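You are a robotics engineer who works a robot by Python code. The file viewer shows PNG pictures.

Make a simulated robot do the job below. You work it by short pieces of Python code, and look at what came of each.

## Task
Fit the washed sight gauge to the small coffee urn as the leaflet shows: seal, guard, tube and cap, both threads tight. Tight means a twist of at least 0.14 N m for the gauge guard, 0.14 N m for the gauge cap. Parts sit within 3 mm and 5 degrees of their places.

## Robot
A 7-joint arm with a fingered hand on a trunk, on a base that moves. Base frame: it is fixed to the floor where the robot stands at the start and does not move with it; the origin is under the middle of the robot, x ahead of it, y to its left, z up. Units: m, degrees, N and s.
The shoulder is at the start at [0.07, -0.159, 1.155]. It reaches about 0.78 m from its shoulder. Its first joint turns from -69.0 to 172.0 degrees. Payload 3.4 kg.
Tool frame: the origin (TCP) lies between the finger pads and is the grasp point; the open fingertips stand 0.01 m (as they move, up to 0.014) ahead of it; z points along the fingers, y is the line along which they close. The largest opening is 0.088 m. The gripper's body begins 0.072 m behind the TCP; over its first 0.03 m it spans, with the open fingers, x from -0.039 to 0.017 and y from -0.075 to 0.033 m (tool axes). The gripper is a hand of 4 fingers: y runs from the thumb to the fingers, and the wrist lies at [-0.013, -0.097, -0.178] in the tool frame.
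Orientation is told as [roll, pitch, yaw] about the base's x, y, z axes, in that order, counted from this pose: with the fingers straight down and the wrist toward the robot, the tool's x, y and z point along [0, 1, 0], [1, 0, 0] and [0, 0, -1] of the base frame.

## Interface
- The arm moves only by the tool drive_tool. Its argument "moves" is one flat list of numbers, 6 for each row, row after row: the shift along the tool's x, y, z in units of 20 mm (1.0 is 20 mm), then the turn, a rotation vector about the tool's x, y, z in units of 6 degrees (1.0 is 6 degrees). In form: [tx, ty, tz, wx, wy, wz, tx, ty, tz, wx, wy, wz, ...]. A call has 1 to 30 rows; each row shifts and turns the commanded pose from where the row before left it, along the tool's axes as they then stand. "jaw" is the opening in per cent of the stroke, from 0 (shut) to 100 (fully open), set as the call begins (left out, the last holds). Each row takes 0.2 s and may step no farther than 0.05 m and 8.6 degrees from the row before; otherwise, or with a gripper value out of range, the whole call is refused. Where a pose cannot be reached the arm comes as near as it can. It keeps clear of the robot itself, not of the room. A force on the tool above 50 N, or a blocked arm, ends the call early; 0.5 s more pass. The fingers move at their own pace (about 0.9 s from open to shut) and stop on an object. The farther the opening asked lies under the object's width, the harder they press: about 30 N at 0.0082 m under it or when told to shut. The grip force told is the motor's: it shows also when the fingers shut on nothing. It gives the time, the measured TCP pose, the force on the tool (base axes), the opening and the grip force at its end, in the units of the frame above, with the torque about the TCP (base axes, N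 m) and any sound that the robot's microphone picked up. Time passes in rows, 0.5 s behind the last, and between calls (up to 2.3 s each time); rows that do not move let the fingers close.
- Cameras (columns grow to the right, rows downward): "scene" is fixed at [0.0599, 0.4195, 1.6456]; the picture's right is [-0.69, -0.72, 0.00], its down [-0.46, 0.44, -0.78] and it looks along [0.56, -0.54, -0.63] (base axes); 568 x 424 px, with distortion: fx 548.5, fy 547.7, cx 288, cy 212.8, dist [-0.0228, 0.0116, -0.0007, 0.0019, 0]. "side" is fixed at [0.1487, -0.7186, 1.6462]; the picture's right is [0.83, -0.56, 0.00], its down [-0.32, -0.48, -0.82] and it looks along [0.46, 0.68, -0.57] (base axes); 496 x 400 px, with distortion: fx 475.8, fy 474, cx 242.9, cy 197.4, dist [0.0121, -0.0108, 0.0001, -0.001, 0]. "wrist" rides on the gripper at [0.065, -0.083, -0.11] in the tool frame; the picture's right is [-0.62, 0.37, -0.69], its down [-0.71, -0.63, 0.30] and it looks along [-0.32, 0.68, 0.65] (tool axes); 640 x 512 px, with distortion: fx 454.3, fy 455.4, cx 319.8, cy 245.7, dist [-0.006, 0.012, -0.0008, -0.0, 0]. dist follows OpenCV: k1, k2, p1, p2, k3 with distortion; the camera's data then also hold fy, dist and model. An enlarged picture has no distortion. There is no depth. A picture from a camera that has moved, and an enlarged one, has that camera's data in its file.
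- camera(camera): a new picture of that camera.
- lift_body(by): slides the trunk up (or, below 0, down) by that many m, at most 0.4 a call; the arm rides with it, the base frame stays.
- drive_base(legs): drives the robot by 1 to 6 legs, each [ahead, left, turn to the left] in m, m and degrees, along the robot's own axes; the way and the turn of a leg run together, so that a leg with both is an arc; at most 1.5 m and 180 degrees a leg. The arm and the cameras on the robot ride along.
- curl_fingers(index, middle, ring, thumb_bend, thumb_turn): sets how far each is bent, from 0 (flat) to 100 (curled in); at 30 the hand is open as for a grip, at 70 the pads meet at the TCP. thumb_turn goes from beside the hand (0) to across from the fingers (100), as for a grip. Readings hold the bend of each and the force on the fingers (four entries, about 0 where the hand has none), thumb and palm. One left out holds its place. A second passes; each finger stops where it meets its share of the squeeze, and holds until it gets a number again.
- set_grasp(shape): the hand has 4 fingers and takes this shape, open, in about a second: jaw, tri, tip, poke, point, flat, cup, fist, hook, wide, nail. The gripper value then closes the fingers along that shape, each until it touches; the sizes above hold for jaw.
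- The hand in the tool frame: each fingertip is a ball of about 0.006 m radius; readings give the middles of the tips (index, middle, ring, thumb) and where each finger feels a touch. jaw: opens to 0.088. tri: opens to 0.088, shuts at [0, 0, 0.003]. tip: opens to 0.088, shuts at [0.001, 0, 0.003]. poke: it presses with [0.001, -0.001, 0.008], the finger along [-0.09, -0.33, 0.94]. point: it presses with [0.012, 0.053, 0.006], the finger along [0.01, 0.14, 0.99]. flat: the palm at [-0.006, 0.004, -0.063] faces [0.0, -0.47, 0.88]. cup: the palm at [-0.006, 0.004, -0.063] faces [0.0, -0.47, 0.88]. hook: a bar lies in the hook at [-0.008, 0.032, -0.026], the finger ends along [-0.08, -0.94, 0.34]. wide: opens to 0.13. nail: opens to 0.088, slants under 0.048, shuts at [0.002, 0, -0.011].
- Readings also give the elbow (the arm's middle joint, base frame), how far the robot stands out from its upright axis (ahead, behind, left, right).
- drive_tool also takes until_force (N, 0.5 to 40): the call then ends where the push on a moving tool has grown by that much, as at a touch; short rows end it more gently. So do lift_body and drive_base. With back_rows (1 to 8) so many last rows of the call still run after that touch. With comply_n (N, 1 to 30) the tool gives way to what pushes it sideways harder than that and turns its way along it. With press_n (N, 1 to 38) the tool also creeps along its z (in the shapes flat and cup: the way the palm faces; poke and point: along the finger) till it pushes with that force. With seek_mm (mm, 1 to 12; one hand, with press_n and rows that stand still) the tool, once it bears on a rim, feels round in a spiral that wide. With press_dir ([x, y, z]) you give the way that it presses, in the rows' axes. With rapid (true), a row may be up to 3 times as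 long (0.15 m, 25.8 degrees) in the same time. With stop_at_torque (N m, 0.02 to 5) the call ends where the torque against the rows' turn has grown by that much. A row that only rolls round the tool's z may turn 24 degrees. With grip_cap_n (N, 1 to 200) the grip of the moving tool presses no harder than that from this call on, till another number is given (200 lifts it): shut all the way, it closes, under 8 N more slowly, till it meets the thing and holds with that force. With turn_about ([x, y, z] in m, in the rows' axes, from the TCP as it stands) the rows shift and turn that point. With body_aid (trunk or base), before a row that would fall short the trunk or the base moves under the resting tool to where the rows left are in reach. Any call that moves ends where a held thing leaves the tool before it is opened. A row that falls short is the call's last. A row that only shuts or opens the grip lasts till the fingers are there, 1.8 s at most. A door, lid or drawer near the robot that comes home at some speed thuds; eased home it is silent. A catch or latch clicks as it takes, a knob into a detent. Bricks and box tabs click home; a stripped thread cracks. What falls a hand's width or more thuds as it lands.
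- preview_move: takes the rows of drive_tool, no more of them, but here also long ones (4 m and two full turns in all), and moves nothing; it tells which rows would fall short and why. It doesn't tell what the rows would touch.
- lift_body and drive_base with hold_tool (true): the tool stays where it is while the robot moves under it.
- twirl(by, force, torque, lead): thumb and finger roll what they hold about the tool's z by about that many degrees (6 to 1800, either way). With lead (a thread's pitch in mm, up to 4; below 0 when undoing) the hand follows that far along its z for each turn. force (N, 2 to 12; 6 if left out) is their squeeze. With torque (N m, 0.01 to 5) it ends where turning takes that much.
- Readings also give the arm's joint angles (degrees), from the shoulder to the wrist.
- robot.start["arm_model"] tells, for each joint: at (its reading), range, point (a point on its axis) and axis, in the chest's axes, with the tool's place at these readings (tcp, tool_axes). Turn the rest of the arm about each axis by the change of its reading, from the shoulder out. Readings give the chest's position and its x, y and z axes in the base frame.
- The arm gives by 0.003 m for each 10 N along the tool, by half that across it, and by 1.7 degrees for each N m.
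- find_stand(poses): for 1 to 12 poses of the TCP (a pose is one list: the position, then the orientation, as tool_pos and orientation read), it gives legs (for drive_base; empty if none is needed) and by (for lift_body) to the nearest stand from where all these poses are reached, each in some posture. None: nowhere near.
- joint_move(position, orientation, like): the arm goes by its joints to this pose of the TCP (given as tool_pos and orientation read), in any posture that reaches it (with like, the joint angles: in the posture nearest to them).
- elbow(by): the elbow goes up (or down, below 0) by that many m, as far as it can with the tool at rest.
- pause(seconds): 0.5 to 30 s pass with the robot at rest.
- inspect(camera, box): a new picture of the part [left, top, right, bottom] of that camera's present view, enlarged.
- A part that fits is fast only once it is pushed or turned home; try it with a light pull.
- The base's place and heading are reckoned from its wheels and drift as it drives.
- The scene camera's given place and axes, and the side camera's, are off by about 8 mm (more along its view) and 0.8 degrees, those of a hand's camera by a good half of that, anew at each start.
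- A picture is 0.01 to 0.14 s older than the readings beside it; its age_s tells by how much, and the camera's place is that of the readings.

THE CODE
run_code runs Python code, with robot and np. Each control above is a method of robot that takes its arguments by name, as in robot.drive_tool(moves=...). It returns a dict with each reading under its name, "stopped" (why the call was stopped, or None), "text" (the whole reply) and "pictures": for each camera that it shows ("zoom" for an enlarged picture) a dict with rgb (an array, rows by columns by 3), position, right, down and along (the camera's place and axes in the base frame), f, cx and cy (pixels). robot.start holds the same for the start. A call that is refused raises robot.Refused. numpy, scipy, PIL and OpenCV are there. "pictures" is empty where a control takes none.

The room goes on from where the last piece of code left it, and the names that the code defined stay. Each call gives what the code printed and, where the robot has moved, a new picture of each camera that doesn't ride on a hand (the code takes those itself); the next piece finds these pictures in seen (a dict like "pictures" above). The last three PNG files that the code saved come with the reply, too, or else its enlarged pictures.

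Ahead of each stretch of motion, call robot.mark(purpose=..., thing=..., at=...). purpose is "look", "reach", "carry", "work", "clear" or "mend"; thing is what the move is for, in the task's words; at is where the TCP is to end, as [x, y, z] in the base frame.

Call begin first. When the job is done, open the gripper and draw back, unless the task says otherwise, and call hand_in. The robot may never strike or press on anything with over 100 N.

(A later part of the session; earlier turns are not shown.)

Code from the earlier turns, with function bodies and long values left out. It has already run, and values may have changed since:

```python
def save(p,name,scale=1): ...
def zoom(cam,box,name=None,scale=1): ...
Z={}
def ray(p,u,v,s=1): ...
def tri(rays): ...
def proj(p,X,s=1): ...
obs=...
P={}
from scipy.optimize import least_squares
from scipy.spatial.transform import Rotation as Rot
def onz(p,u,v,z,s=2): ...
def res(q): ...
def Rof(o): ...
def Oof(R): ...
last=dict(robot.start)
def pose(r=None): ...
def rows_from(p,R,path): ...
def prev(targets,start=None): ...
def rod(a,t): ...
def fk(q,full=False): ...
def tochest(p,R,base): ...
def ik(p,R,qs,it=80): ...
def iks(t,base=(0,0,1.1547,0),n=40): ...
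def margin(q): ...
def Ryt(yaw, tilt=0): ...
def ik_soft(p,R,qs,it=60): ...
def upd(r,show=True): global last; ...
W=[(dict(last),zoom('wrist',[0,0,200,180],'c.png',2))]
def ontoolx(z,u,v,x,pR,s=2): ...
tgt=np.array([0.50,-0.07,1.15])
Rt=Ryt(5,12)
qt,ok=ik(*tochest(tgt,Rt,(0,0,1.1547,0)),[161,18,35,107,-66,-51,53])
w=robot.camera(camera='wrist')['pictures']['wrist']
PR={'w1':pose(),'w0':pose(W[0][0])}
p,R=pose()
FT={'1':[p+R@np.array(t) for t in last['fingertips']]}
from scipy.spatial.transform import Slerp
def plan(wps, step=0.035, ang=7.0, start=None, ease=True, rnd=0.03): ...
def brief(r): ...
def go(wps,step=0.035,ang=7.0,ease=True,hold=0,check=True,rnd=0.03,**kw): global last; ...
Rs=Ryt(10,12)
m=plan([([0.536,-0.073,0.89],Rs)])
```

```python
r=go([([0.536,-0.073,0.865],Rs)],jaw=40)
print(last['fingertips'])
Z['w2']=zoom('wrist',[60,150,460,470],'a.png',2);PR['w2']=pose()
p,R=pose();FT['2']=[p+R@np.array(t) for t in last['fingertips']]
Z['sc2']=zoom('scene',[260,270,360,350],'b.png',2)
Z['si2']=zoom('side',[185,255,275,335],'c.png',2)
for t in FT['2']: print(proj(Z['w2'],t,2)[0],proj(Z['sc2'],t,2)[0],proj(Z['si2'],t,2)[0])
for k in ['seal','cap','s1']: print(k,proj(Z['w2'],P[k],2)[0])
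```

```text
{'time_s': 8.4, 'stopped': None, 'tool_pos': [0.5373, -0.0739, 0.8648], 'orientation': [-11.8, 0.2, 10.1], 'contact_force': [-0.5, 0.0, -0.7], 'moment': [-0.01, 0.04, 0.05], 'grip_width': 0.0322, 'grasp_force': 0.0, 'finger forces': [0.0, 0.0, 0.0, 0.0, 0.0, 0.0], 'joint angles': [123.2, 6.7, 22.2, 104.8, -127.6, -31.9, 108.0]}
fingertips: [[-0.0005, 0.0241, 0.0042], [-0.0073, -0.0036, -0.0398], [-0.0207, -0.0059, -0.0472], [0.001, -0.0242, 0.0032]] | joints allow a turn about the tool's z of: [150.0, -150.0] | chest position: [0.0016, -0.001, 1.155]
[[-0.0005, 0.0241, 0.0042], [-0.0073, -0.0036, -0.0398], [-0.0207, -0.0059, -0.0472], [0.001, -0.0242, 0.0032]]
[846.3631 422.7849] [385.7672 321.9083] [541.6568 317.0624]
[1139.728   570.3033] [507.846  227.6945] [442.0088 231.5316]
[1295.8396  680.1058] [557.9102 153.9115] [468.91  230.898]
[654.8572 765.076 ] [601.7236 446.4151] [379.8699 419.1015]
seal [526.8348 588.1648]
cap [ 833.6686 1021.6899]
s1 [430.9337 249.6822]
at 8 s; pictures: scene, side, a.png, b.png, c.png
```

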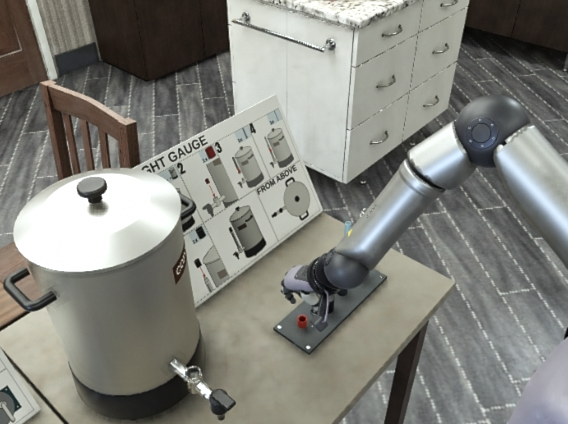

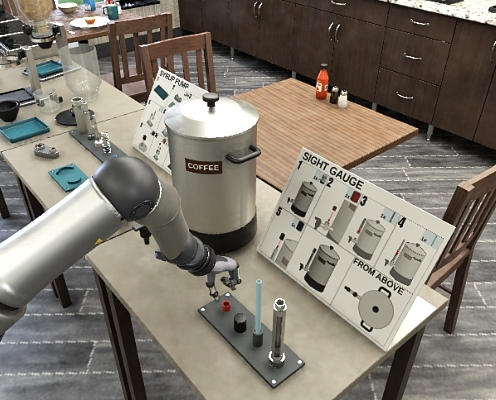

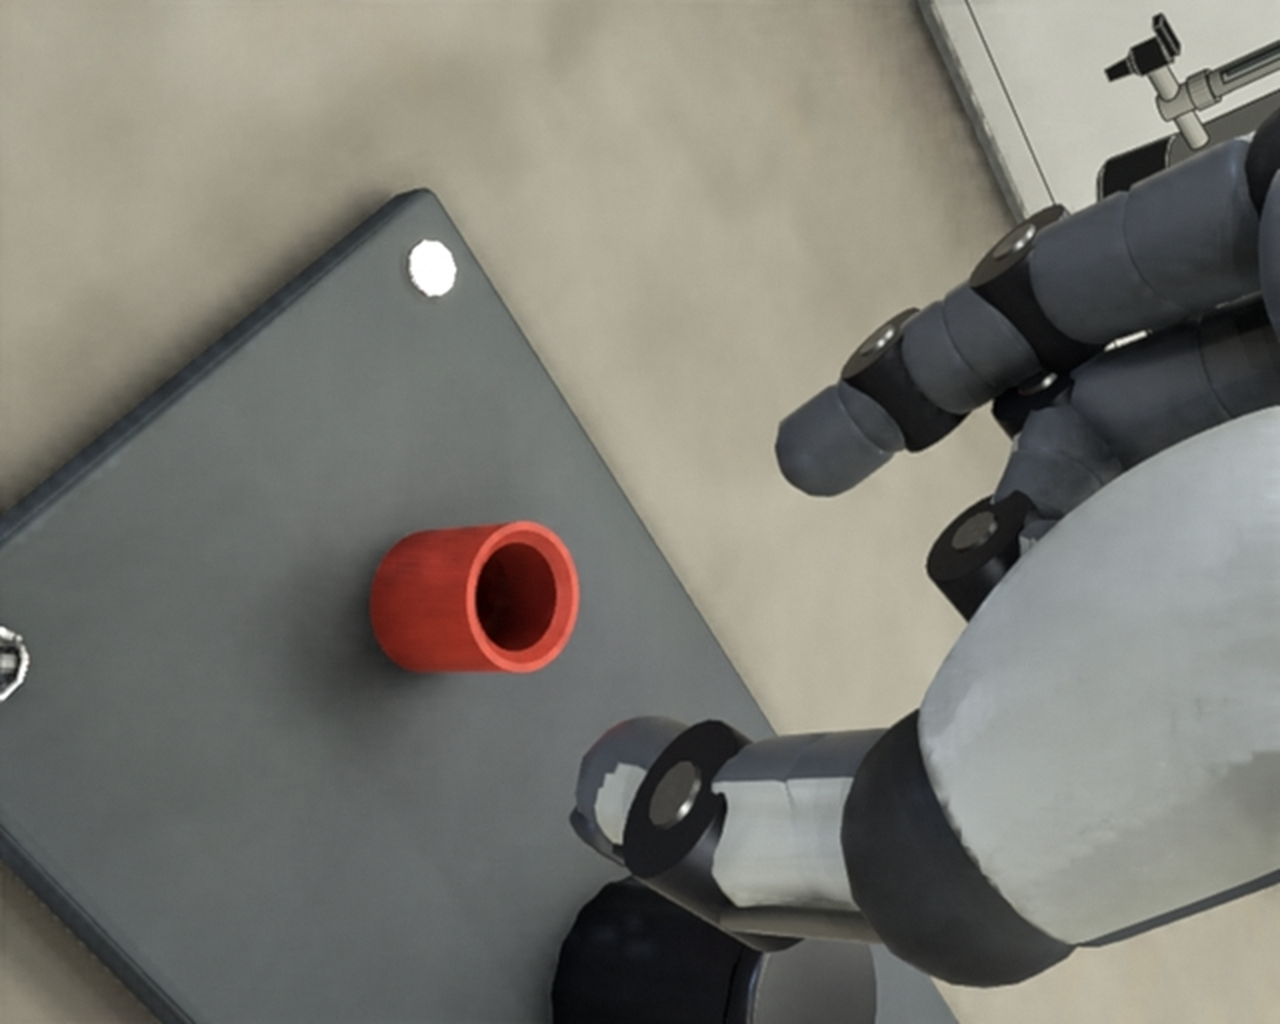

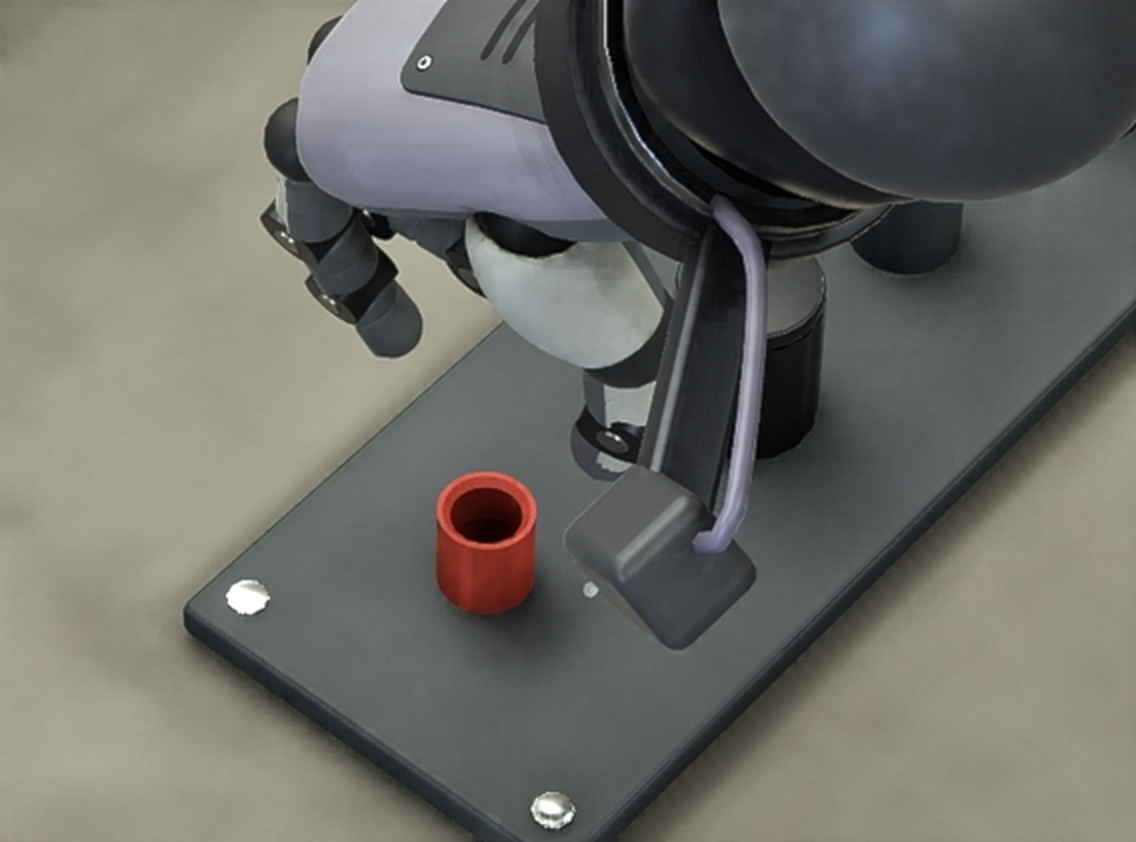

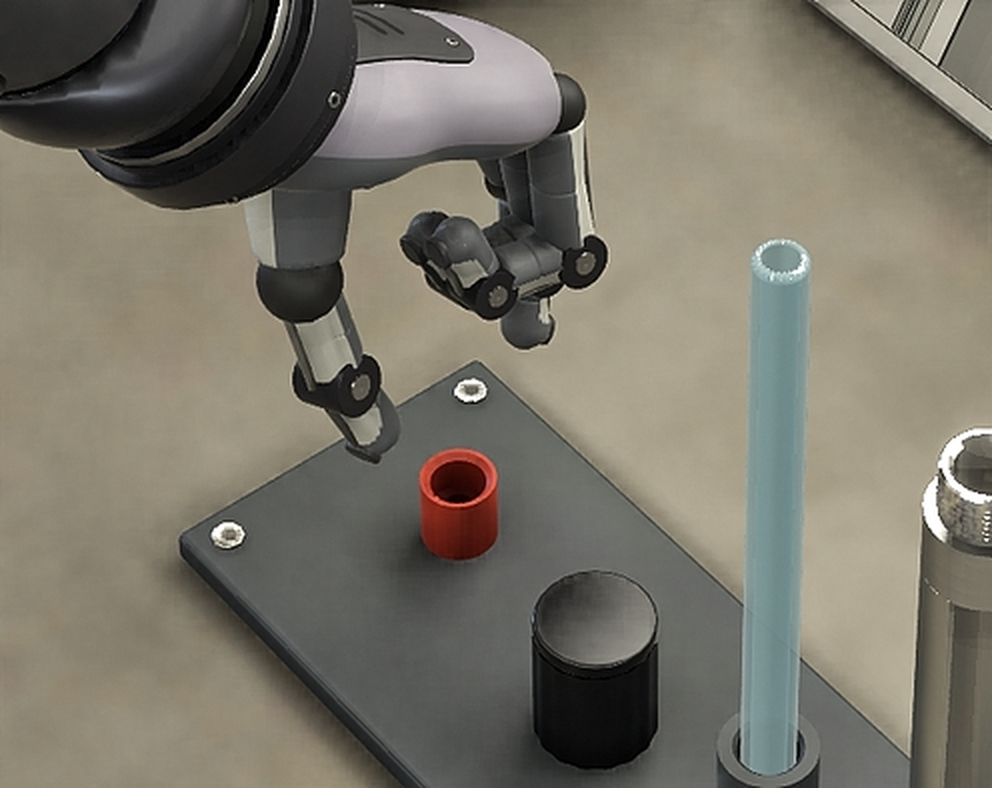

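```python
CAM={}  # picture -> camera
def camof(k):
    return 'wrist' if k.startswith('w') else ('scene' if k.startswith('sc') else 'side')
OB=[]  # (picture, point, u, v, sigma_px)
for k,o in obs.items():
    if k!='lever1':
        for c,u,v in o: OB.append((c,k,u,v,1.5))
def add(pic,d,s=1.5):
    for k,(u,v) in d.items(): OB.append((pic,k,u,v,s))
add('scene_t1',{'s2':(461,719)})
add('w0',{'guard':(802,186),'holder':(255,354),'s3':(679,708),'s4':(467,886)},2)
add('w1',{'seal':(50,275),'cap':(269,509),'tube':(904,703),'s1':(14,73),'s3':(694,717),'s4':(525,980),'holder':(464,648)},2)
add('w2',{'seal':(523,596.5),'s1':(432,268)},2)
add('sc2',{'seal':(486,510),'s1':(248,596),'s2':(553,809)})
add('si2',{'seal':(459,474),'s1':(470,389),'s2':(228,534),'cap':(595,618),'tube':(781,259)})
# points that ride on the hand: name -> (pose key, tool coordinates, sigma)
PR['0']=PR['w0'];PR['1']=PR['w1'];PR['2']=PR['w2']
POSEOF={'w0':'0','w1':'1','w2':'2'}
HP={'i1':('1',[0.0009,0.0485,0.0019],0.001),'t1':('1',[0.0005,-0.0501,0.0008],0.001),'i2':('2',[0.0,0.0241,0.0042],0.001),'t2':('2',[0.0005,-0.0242,0.0032],0.001)}
add('sc1',{'i1':(296,474),'t1':(775,720)},4);add('si1',{'i1':(690,519),'t1':(268,706)},4)
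add('w2',{'i2':(826,447),'t2':(645,783)},5);add('sc2',{'i2':(391,327),'t2':(603,447)},3);add('si2',{'i2':(528,322),'t2':(371,431)},3)
P['s2']=np.array([0.49,-0.045,0.809])
DEL={c:np.zeros(6) for c in ['scene','side','wrist']};PD={}
def corr(pic,cam,d=None,pd=None,pR=None):
    d=DEL[cam] if d is None else d
    M=np.array([pic['right'],pic['down'],pic['along']],float).T
    U,_,Vt=np.linalg.svd(M);M=U@Vt
    o=np.array(pic['position'])+M@d[:3];M=M@Rot.from_rotvec(d[3:]).as_matrix()
    if pd is not None:
        Q=Rot.from_rotvec(pd[3:]).as_matrix();o=pR[0]+pd[:3]+Q@(o-pR[0]);M=Q@M
    q={k:v for k,v in pic.items() if k!='rgb'};q.update(position=o,right=M[:,0],down=M[:,1],along=M[:,2]);return q
def BA(verbose=True):
    global PD
    names=sorted({o[1] for o in OB});poses=sorted(set(POSEOF.values())|{h[0] for h in HP.values()})
    x0=np.r_[np.zeros(18),np.zeros(6*len(poses)),np.concatenate([(np.array(HP[n][1],float) if n in HP else P[n]) for n in names])]
    def unpack(x):
        D=dict(zip(['scene','side','wrist'],x[:18].reshape(3,6)));Q=dict(zip(poses,x[18:18+6*len(poses)].reshape(-1,6)));X=dict(zip(names,x[18+6*len(poses):].reshape(-1,3)));return D,Q,X
    def f(x,det=False):
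        D,Q,X=unpack(x);r=[];C={};out=[]
        for pic,n,u,v,s in OB:
            if pic not in C:
                c=camof(pic);C[pic]=corr(Z[pic],c,D[c],*( (Q[POSEOF[pic]],PR[POSEOF[pic]]) if c=='wrist' else ()))
            Y=X[n]
            if n in HP:
                k=HP[n][0];Y=PR[k][0]+Q[k][:3]+Rot.from_rotvec(Q[k][3:]).as_matrix()@PR[k][1]@Y
            e=(proj(C[pic],Y,2)[0]-[u,v]);r+=list(e/s);out.append((pic,n,e.round(1)))
        for c,(sp,sr) in {'scene':(0.005,0.5),'side':(0.005,0.5),'wrist':(0.003,0.3)}.items():
            r+=list(D[c][:3]/(sp*np.array([1,1,1.6])))+list(D[c][3:]/np.radians(sr))
        for k in poses: r+=list(Q[k][:3]/0.0004)+list(Q[k][3:]/np.radians(0.1))
        for n in names:
            if n in HP: r+=list((X[n]-HP[n][1])/HP[n][2])
            else: r+=list((X[n]-P[n])/0.1)
        return out if det else np.array(r)
    s=least_squares(f,x0,x_scale=0.001)
    D,Q,X=unpack(s.x);DEL.update(D);PD=Q
    cov=np.linalg.inv(s.jac.T@s.jac);sd=unpack(np.sqrt(np.diag(cov)))[2]
    for n in names:
        if n not in HP: P[n]=X[n].copy()
    if verbose:
        print('cost',s.cost,len(OB))
        for c in D: print(c,(D[c][:3]*1000).round(1),np.degrees(D[c][3:]).round(2))
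        for k in Q: print('pose',k,(Q[k][:3]*1000).round(2),np.degrees(Q[k][3:]).round(2))
        for n in names: print(n,X[n],(sd[n]*1000).round(1))
        print([o for o in f(s.x,True) if np.abs(o[2]).max()>3])
    return X
X=BA()
```

```text
cost 13.622995610346464 50
scene [ 3.7 -0.5  6.2] [-0.1  -0.2   0.14]
side [-0.3 -2.4 -4.7] [0.01 0.16 0.16]
wrist [ 1.7 -3.2 -5. ] [ 0.09  0.17 -0.17]
pose 0 [-0.02  0.04 -0.  ] [-0.03 -0.01  0.02]
pose 1 [ 0.1  -0.05  0.05] [ 0.02  0.01 -0.  ]
pose 2 [-0.08  0.04 -0.06] [-0.01 -0.03 -0.01]
cap [ 0.5337 -0.1376  0.8417] [0.8 0.8 0.9]
guard [ 0.5471 -0.252   0.9849] [0.9 0.9 0.9]
holder [ 0.5418 -0.1918  0.8471] [0.9 0.9 1. ]
i1 [0.0004 0.0486 0.0016] [0.7 0.7 0.7]
i2 [0.0003 0.0233 0.0038] [0.7 0.7 0.7]
s1 [ 0.564  -0.0381  0.8092] [0.9 0.8 1. ]
s2 [ 0.4921 -0.0448  0.8091] [0.8 0.8 1. ]
s3 [ 0.5863 -0.2793  0.8082] [1.1 1.  1.2]
s4 [ 0.5144 -0.286   0.8085] [1.1 1.  1.2]
seal [ 0.5382 -0.0734  0.8263] [0.8 0.7 0.9]
sock [0.5172 0.1826 0.9307] [1.1 1.  1.3]
t1 [ 0.0004 -0.0497  0.0018] [0.7 0.7 0.7]
t2 [ 0.0008 -0.024   0.0034] [0.6 0.7 0.7]
tube [ 0.5418 -0.1921  0.993 ] [0.8 0.8 0.8]
[('si1', 't1', array([-0.2, -4.2])), ('w2', 't2', array([-5.9,  0.5])), ('si2', 't2', array([ 2.4, -3.6]))]
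at 8 s; pictures: none, as the robot has not moved
```

```python
tipo=np.array([0.0004,0,0.004])
g=np.array([P['seal'][0],P['seal'][1],P['seal'][2]-0.0055])-Rs@tipo;print(g)
robot.mark(purpose='reach',thing='seal',at=g.tolist())
r=go([(g,Rs)],step=0.015)
Z['w3']=zoom('wrist',[160,180,400,372],'a.png',2);PR['w3']=pose()
Z['sc3']=zoom('scene',[265,285,345,350],'b.png',2)
Z['si3']=zoom('side',[190,270,270,335],'c.png',2)
print(last['fingertips'])
```

```text
[ 0.5381 -0.073   0.8248]
{'time_s': 9.7, 'stopped': None, 'tool_pos': [0.5368, -0.073, 0.8236], 'orientation': [-12.2, 0.0, 10.0], 'contact_force': [-0.1, 0.0, 0.4], 'moment': [-0.02, 0.0, 0.0], 'grip_width': 0.0324, 'grasp_force': 0.0, 'finger forces': [0.0, 0.0, 0.0, 0.0, 0.1, 0.0], 'joint angles': [115.3, 7.0, 23.1, 100.9, -134.1, -35.0, 111.8]}
fingertips: [[-0.0005, 0.0241, 0.0042], [-0.0073, -0.0036, -0.0398], [-0.0207, -0.0059, -0.0472], [0.001, -0.0242, 0.0032]] | joints allow a turn about the tool's z of: [130.0, -140.0] | chest position: [0.0016, -0.0011, 1.155]
[[-0.0005, 0.0241, 0.0042], [-0.0073, -0.0036, -0.0398], [-0.0207, -0.0059, -0.0472], [0.001, -0.0242, 0.0032]]
at 10 s; pictures: scene, side, a.png, b.png, c.png
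```

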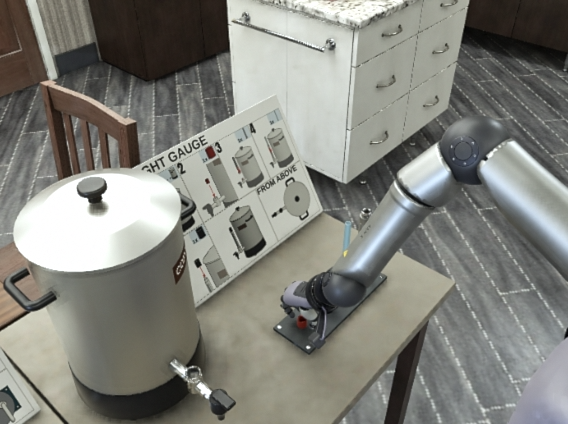

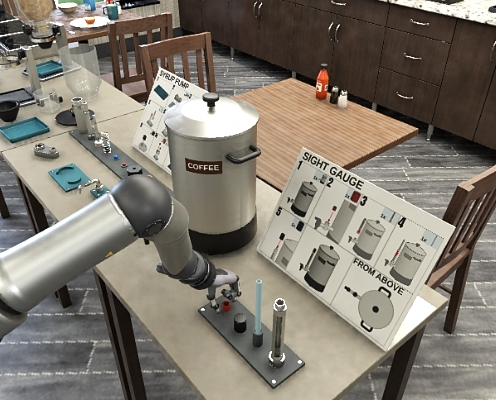

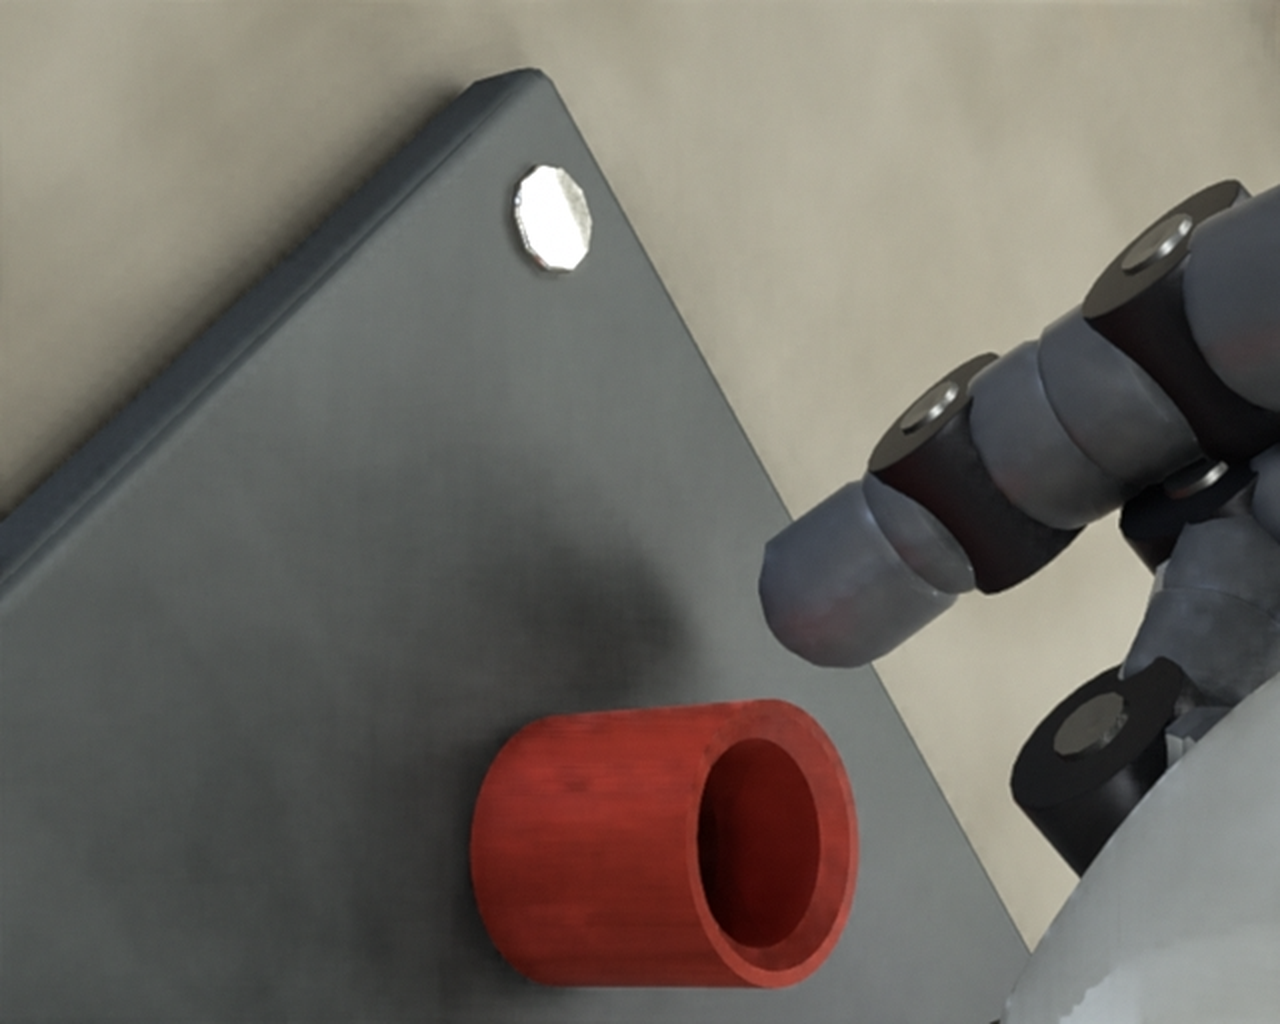

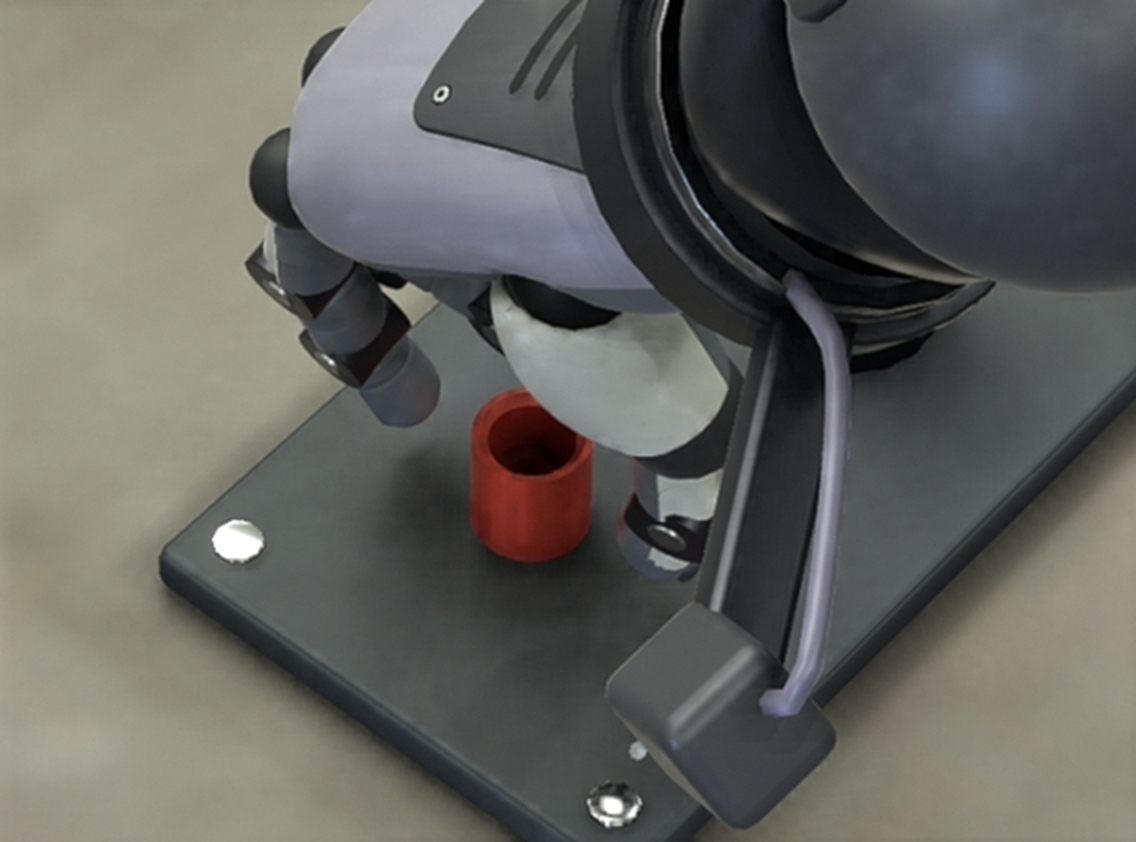

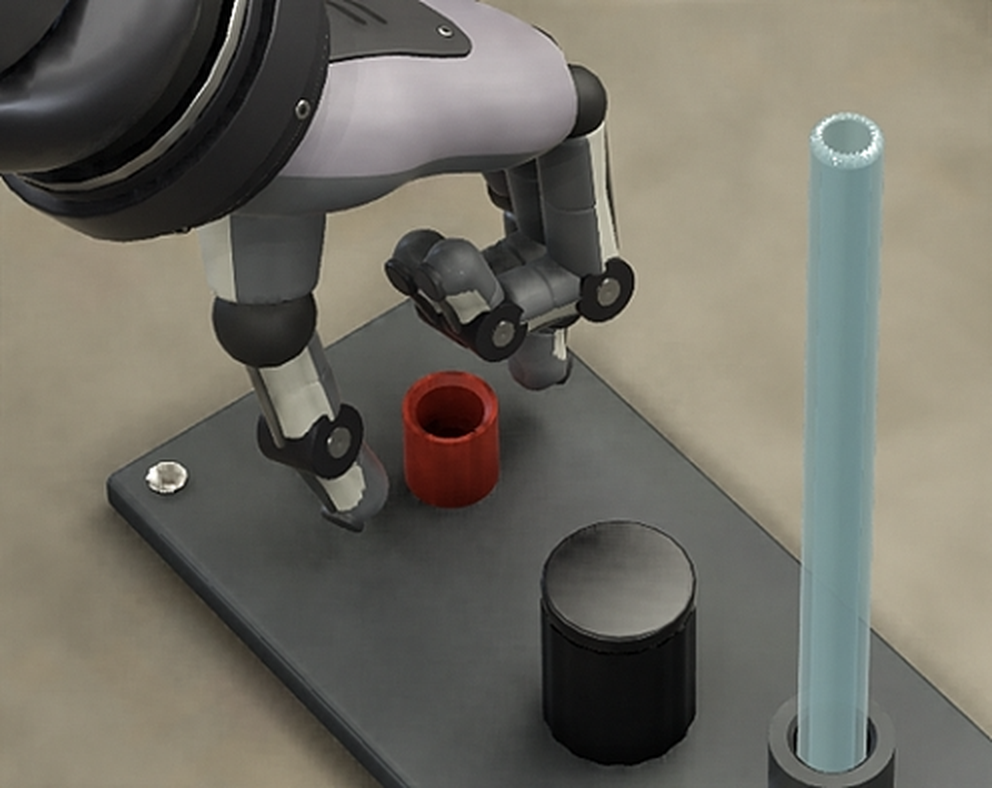

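```python
PR['3']=PR['w3'];POSEOF['w3']='3'
add('w3',{'seal':(772,843),'s1':(553,218)},3)
add('sc3',{'s1':(238,541),'s2':(615,804)});add('si3',{'seal':(450,405),'s2':(167,477),'cap':(618,579),'tube':(846,139)})
HP['i3']=('3',[0.0,0.0241,0.0042],0.001);HP['t3']=('3',[0.0005,-0.0242,0.0032],0.001)
add('w3',{'i3':(843,585)},8);add('sc3',{'i3':(402,389),'t3':(655,541)},4);add('si3',{'i3':(541,360),'t3':(356,490)},4)
X=BA()
p,R=pose();print('seal top in tool',R.T@(P['seal']-p))
```

```text
cost 28.91594518764452 63
scene [2.4 0.  7.4] [-0.09 -0.1   0.09]
side [-0.3 -3.3 -4.2] [-0.07  0.15  0.2 ]
wrist [ 0.7 -3.9 -5.2] [-0.02  0.24 -0.27]
pose 0 [0.04 0.06 0.08] [ 0.01 -0.04  0.02]
pose 1 [-0.   -0.18  0.  ] [-0.01  0.02 -0.02]
pose 2 [-0.35 -0.85  0.21] [-0.04 -0.02 -0.02]
pose 3 [ 0.32  0.99 -0.3 ] [0.   0.01 0.02]
cap [ 0.533  -0.138   0.8417] [0.6 0.6 0.7]
guard [ 0.5465 -0.2521  0.9849] [0.8 0.7 0.8]
holder [ 0.5411 -0.1922  0.8472] [0.7 0.7 0.8]
i1 [0.0005 0.0484 0.0018] [0.7 0.7 0.7]
i2 [0.0008 0.0231 0.004 ] [0.6 0.6 0.7]
i3 [-0.0011  0.0238  0.0033] [0.6 0.6 0.7]
s1 [ 0.5632 -0.0386  0.8093] [0.7 0.6 0.7]
s2 [ 0.4914 -0.0453  0.809 ] [0.6 0.6 0.7]
s3 [ 0.5855 -0.2797  0.8085] [1.  0.9 1. ]
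s4 [ 0.5135 -0.2864  0.8089] [0.9 0.8 1. ]
seal [ 0.5375 -0.0739  0.8263] [0.6 0.6 0.6]
sock [0.5167 0.1821 0.9306] [0.9 0.9 1.1]
t1 [ 0.0006 -0.0497  0.0019] [0.7 0.7 0.7]
t2 [ 0.0014 -0.0242  0.0036] [0.6 0.6 0.7]
t3 [ 0.0001 -0.0234  0.0033] [0.6 0.6 0.7]
tube [ 0.5412 -0.1923  0.9928] [0.6 0.6 0.7]
[('si1', 't1', array([-0.4, -4. ])), ('w2', 't2', array([-4.3,  1.7])), ('si2', 't2', array([ 2.8, -3.4])), ('w3', 'i3', array([-9.1,  0.6]))]
seal top in tool [-0.0016  0.0005 -0.0025]
at 10 s; pictures: none, as the robot has not moved
```

```python
import inspect as _i
PSIG=[0.0008,0.2]
def BA(verbose=True):
    global PD
    names=sorted({o[1] for o in OB});poses=sorted(set(POSEOF.values())|{h[0] for h in HP.values()})
    x0=np.r_[DEL['scene'],DEL['side'],DEL['wrist'],np.concatenate([PD.get(k,np.zeros(6)) for k in poses]),np.concatenate([(np.array(HP[n][1],float) if n in HP else P[n]) for n in names])]
    def unpack(x):
        D=dict(zip(['scene','side','wrist'],x[:18].reshape(3,6)));Q=dict(zip(poses,x[18:18+6*len(poses)].reshape(-1,6)));X=dict(zip(names,x[18+6*len(poses):].reshape(-1,3)));return D,Q,X
    def f(x,det=False):
        D,Q,X=unpack(x);r=[];C={};out=[];RQ={k:Rot.from_rotvec(Q[k][3:]).as_matrix()@PR[k][1] for k in poses}
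        for pic,n,u,v,s in OB:
            if pic not in C:
                c=camof(pic);C[pic]=corr(Z[pic],c,D[c],*( (Q[POSEOF[pic]],PR[POSEOF[pic]]) if c=='wrist' else ()))
            Y=X[n]
            if n in HP:
                k=HP[n][0];Y=PR[k][0]+Q[k][:3]+RQ[k]@Y
            e=(proj(C[pic],Y,2)[0]-[u,v]);r+=list(e/s);out.append((pic,n,e.round(1)))
        for c,(sp,sr) in {'scene':(0.005,0.5),'side':(0.005,0.5),'wrist':(0.003,0.3)}.items():
            r+=list(D[c][:3]/(sp*np.array([1,1,1.6])))+list(D[c][3:]/np.radians(sr))
        for k in poses: r+=list(Q[k][:3]/PSIG[0])+list(Q[k][3:]/np.radians(PSIG[1]))
        for n in names:
            if n in HP: r+=list((X[n]-HP[n][1])/HP[n][2])
            else: r+=list((X[n]-P[n])/0.1)
        return out if det else np.array(r)
    s=least_squares(f,x0,x_scale=0.001)
    D,Q,X=unpack(s.x);DEL.update(D);PD=Q
    cov=np.linalg.inv(s.jac.T@s.jac);sd=unpack(np.sqrt(np.diag(cov)))[2]
    for n in names:
        if n not in HP: P[n]=X[n].copy()
    if verbose:
        print('cost',s.cost,len(OB))
        for c in D: print(c,(D[c][:3]*1000).round(1),np.degrees(D[c][3:]).round(2))
        for k in Q: print('pose',k,(Q[k][:3]*1000).round(2),np.degrees(Q[k][3:]).round(2))
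        for n in names: print(n,X[n],(sd[n]*1000).round(1))
        print([o for o in f(s.x,True) if np.abs(o[2]).max()>3])
    return X
def truepose(k): return PR[k][0]+PD[k][:3],Rot.from_rotvec(PD[k][3:]).as_matrix()@PR[k][1]
X=BA()
p,R=truepose('3');print('seal top in tool',R.T@(P['seal']-p),'grip point',R.T@(P['seal']-[0,0,0.0055]-p))
```

```text
cost 22.802027808606205 63
scene [ 2.9 -0.6  7.2] [-0.12 -0.12  0.12]
side [-0.5 -3.4 -3.6] [-0.08  0.16  0.23]
wrist [ 0.9 -3.8 -5.1] [-0.    0.18 -0.22]
pose 0 [0.02 0.08 0.13] [-0.04 -0.03  0.03]
pose 1 [ 0.07 -0.45  0.02] [-0.    0.02 -0.03]
pose 2 [-0.49 -0.78  0.24] [-0.07 -0.09 -0.05]
pose 3 [ 0.41  1.22 -0.44] [-0.    0.02  0.04]
cap [ 0.533  -0.1379  0.8417] [0.8 0.7 0.8]
guard [ 0.5464 -0.252   0.9849] [0.9 0.8 0.9]
holder [ 0.541  -0.192   0.8472] [0.9 0.8 1. ]
i1 [0.0006 0.0484 0.0018] [0.7 0.7 0.7]
i2 [0.0008 0.0232 0.004 ] [0.6 0.6 0.7]
i3 [-0.0012  0.0238  0.0033] [0.6 0.6 0.7]
s1 [ 0.5633 -0.0385  0.8091] [0.8 0.8 0.9]
s2 [ 0.4914 -0.0452  0.8089] [0.8 0.8 0.9]
s3 [ 0.5854 -0.2795  0.8084] [1.1 1.  1.2]
s4 [ 0.5135 -0.2862  0.8088] [1.1 1.  1.1]
seal [ 0.5375 -0.0738  0.8262] [0.8 0.7 0.8]
sock [0.5169 0.1821 0.9305] [1.1 1.1 1.2]
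t1 [ 0.0006 -0.0498  0.0019] [0.7 0.7 0.7]
t2 [ 0.0014 -0.0241  0.0036] [0.6 0.6 0.7]
t3 [ 0.     -0.0234  0.0033] [0.6 0.6 0.7]
tube [ 0.5412 -0.1923  0.9928] [0.8 0.8 0.8]
[('si1', 't1', array([-0.3, -3.7])), ('w2', 't2', array([-4.2,  1. ])), ('si2', 't2', array([ 2.5, -3.2])), ('w3', 'i3', array([-8.8,  1.1]))]
seal top in tool [-0.0027 -0.     -0.0026] grip point [-0.0015 -0.      0.0028]
at 10 s; pictures: none, as the robot has not moved
```

```python
m=[-0.0012/0.02,0,-0.0008/0.02,0,0,0]+[0]*6*5
r=robot.drive_tool(moves=m,jaw=0,grip_cap_n=8);last=r;brief(r)
Z['w4']=zoom('wrist',[160,210,400,402],'a.png',2);PR['4']=pose()
Z['si4']=zoom('side',[190,270,270,335],'c.png',2)
```

```text
{'time_s': 11.5, 'stopped': None, 'tool_pos': [0.5387, -0.0735, 0.826], 'orientation': [-12.2, 0.0, 10.0], 'contact_force': [0.3, 0.6, 0.3], 'moment': [0.0, 0.01, -0.02], 'grip_width': 0.0127, 'grasp_force': 7.9, 'finger forces': [7.9, 0.0, 0.0, 0.0, 7.9, 0.0], 'joint angles': [115.5, 7.0, 23.0, 100.9, -133.9, -34.8, 111.5]}
mean force: [-0.14, 0.07, 0.03] | fingertips: [[0.0005, 0.0109, 0.0031], [-0.0068, -0.0028, -0.046], [-0.021, -0.006, -0.0514], [0.0004, -0.0131, 0.0015]] | touch: [[0.0008, 0.0067, 0.0028], -, -, [-0.0004, -0.01, 0.0022]] | joints allow a turn about the tool's z of: [130.0, -140.0] | chest position: [0.0015, -0.0011, 1.1549]
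at 11 s; pictures: scene, side, a.png, c.png
```

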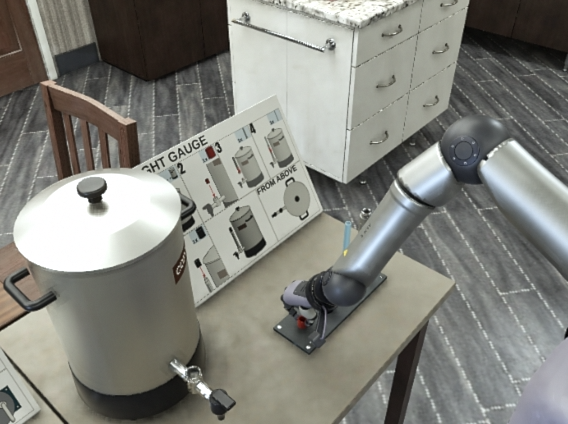

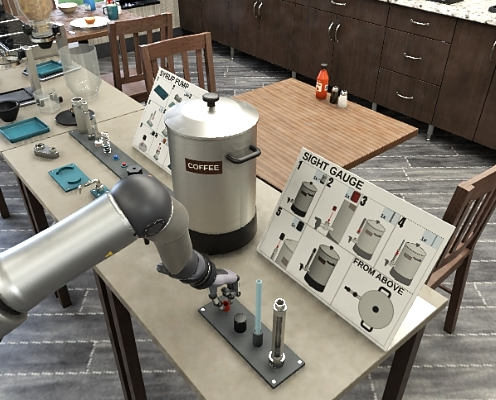

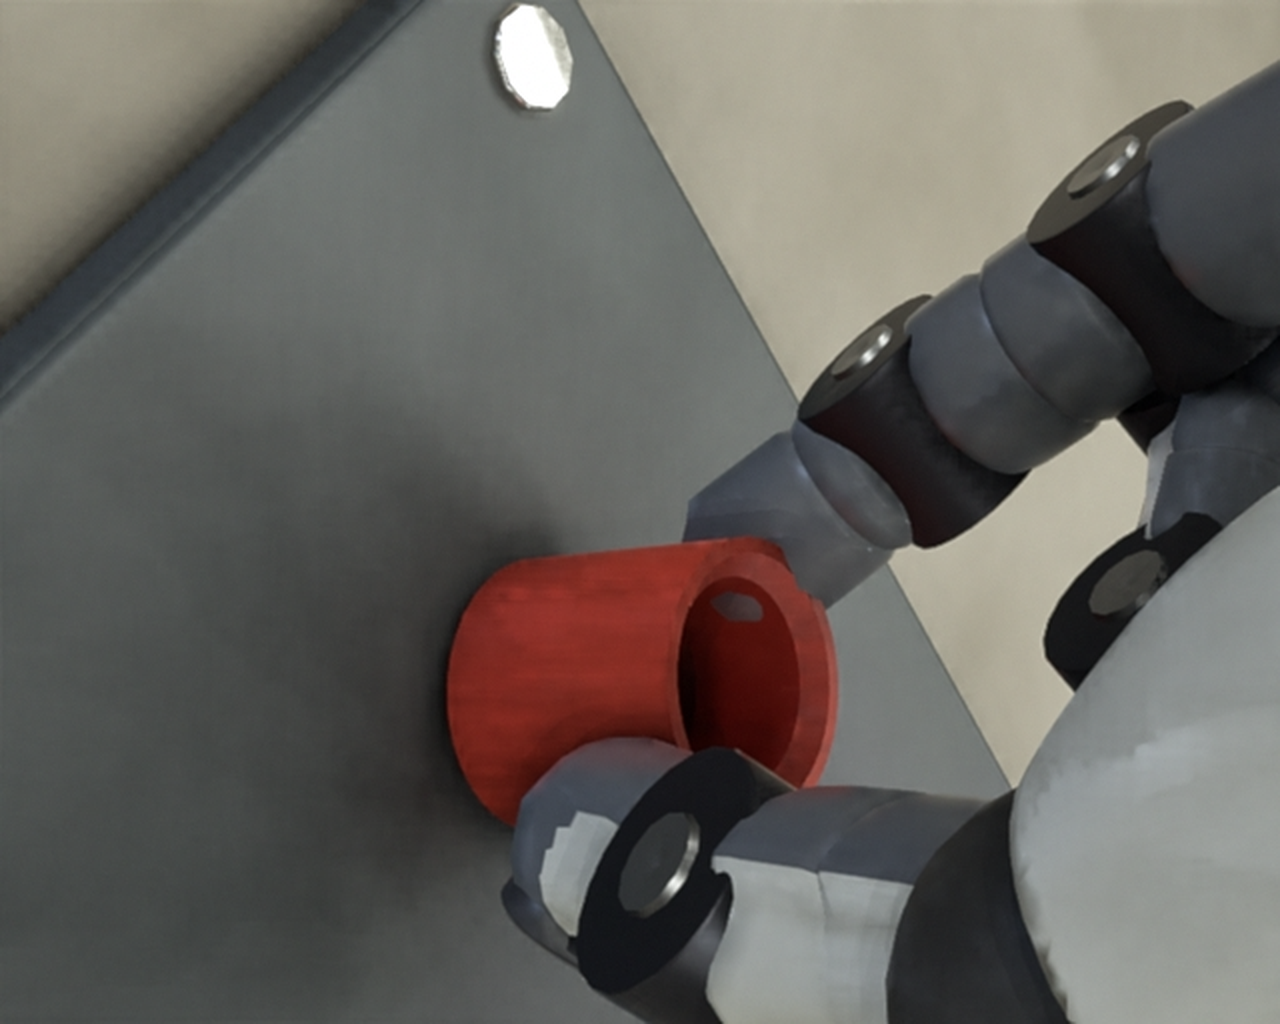

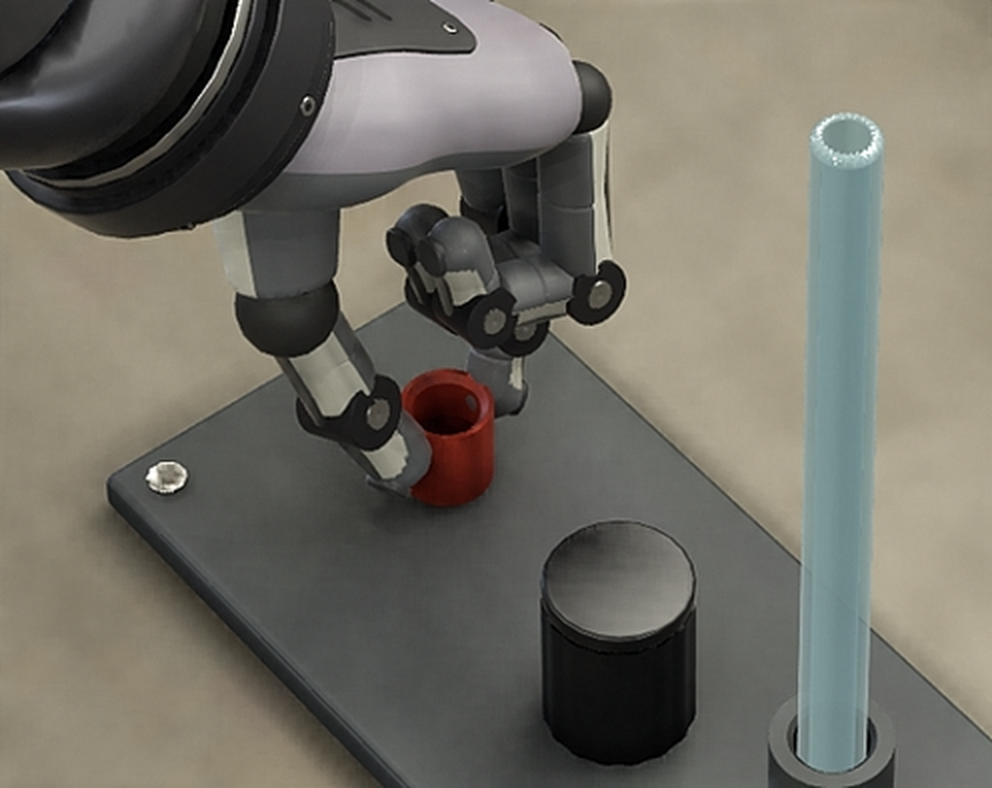

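```python
HS=[((x,y,z),0.0) for x in(-0.039,0.02) for y in(-0.06,-0.03,0,0.02,0.04) for z in(-0.03,-0.07,-0.109)]+[((-0.013,-0.06,-0.13),0.047),((-0.013,-0.097,-0.178),0.052),((0.072,-0.09,-0.12),0.026),((0,0.025,0),0.007),((0,-0.025,0),0.007),((0.005,0.04,-0.02),0.007)]
UC=np.array([0.6775,0.197])
def clear(p,R):
    best={}
    for c,r_ in HS:
        X=p+R@np.array(c);rr=np.linalg.norm(X[:2]-UC)
        top=1.153+max(0,0.113-rr)*0.5
        du=np.hypot(max(rr-0.113,0),max(X[2]-top,0)) if (rr>0.113 or X[2]>top) else rr-0.113
        d={'urn':du-r_,'handle':np.linalg.norm(X-[np.clip(X[0],0.65,0.73),0.05,1.10])-0.012-r_}
        for k in ['tube','guard']:
            if k in ONTRAY: d[k]=np.linalg.norm(X-[P[k][0],P[k][1],min(X[2],P[k][2])])-0.012-r_
        for k,v in d.items(): best[k]=min(best.get(k,9),v)
    return best
ONTRAY={'tube','guard'}
def pathclear(m,start=None):
    p,R=start or pose();best={}
    for row in np.array(m).reshape(-1,6):
        p=p+R@row[:3]*0.02;R=R@Rot.from_rotvec(np.radians(row[3:]*6)).as_matrix()
        for k,v in clear(p,R).items(): best[k]=min(best.get(k,9),v)
    return {k:round(float(v),3) for k,v in best.items()}
Rp=Ryt(95,12)
p,R=pose()
over=np.array([P['sock'][0],P['sock'][1],P['sock'][2]+0.028])-Rp@np.array([0,-0.001,0.003])
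wps=[(p+[0,0,0.05],R),([0.51,0.06,0.985],Ryt(70,12)),([0.513,0.16,0.985],Rp),(over,Rp)]
m=plan(wps);print(len(m)//6,pathclear(m),clear(over-[0,0,0.022],Rp),over)
robot.mark(purpose='carry',thing='seal',at=(over-[0,0,0.023]).tolist())
r=go(wps)
if r:
    Z['w5']=zoom('wrist',[120,200,400,424],'a.png',2);PR['5']=pose()
    Z['sc5']=zoom('scene',[150,325,240,400],'b.png',2)
    Z['si5']=zoom('side',[125,175,205,240],'c.png',2)
```

```text
16 {'urn': 0.017, 'handle': 0.089, 'tube': 0.074, 'guard': 0.134} {'urn': np.float64(0.017011981175277954), 'handle': np.float64(0.090298074923988), 'tube': np.float64(0.2415810305417273), 'guard': np.float64(0.29996291448643203)} [0.5162 0.183  0.9614]
{'time_s': 15.9, 'stopped': None, 'tool_pos': [0.5164, 0.1818, 0.9599], 'orientation': [-12.2, 0.1, 94.9], 'contact_force': [-0.3, -0.3, 1.2], 'moment': [-0.02, 0.02, 0.0], 'grip_width': 0.0127, 'grasp_force': 8.2, 'finger forces': [7.2, 0.0, 0.0, 0.0, 7.4, 0.0], 'joint angles': [126.9, -17.3, 26.2, 74.0, -143.1, 32.0, 79.4]}
fingertips: [[0.0005, 0.0109, 0.0031], [-0.007, -0.002, -0.0504], [-0.0204, -0.0036, -0.0556], [0.0007, -0.0141, 0.0019]] | touch: [[0.0007, 0.0069, 0.0024], -, -, [0.0008, -0.0095, 0.0014]] | joints allow a turn about the tool's z of: [70.0, -30.0] | chest position: [0.0008, -0.0008, 1.1559]
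at 16 s; pictures: scene, side, a.png, b.png, c.png
```

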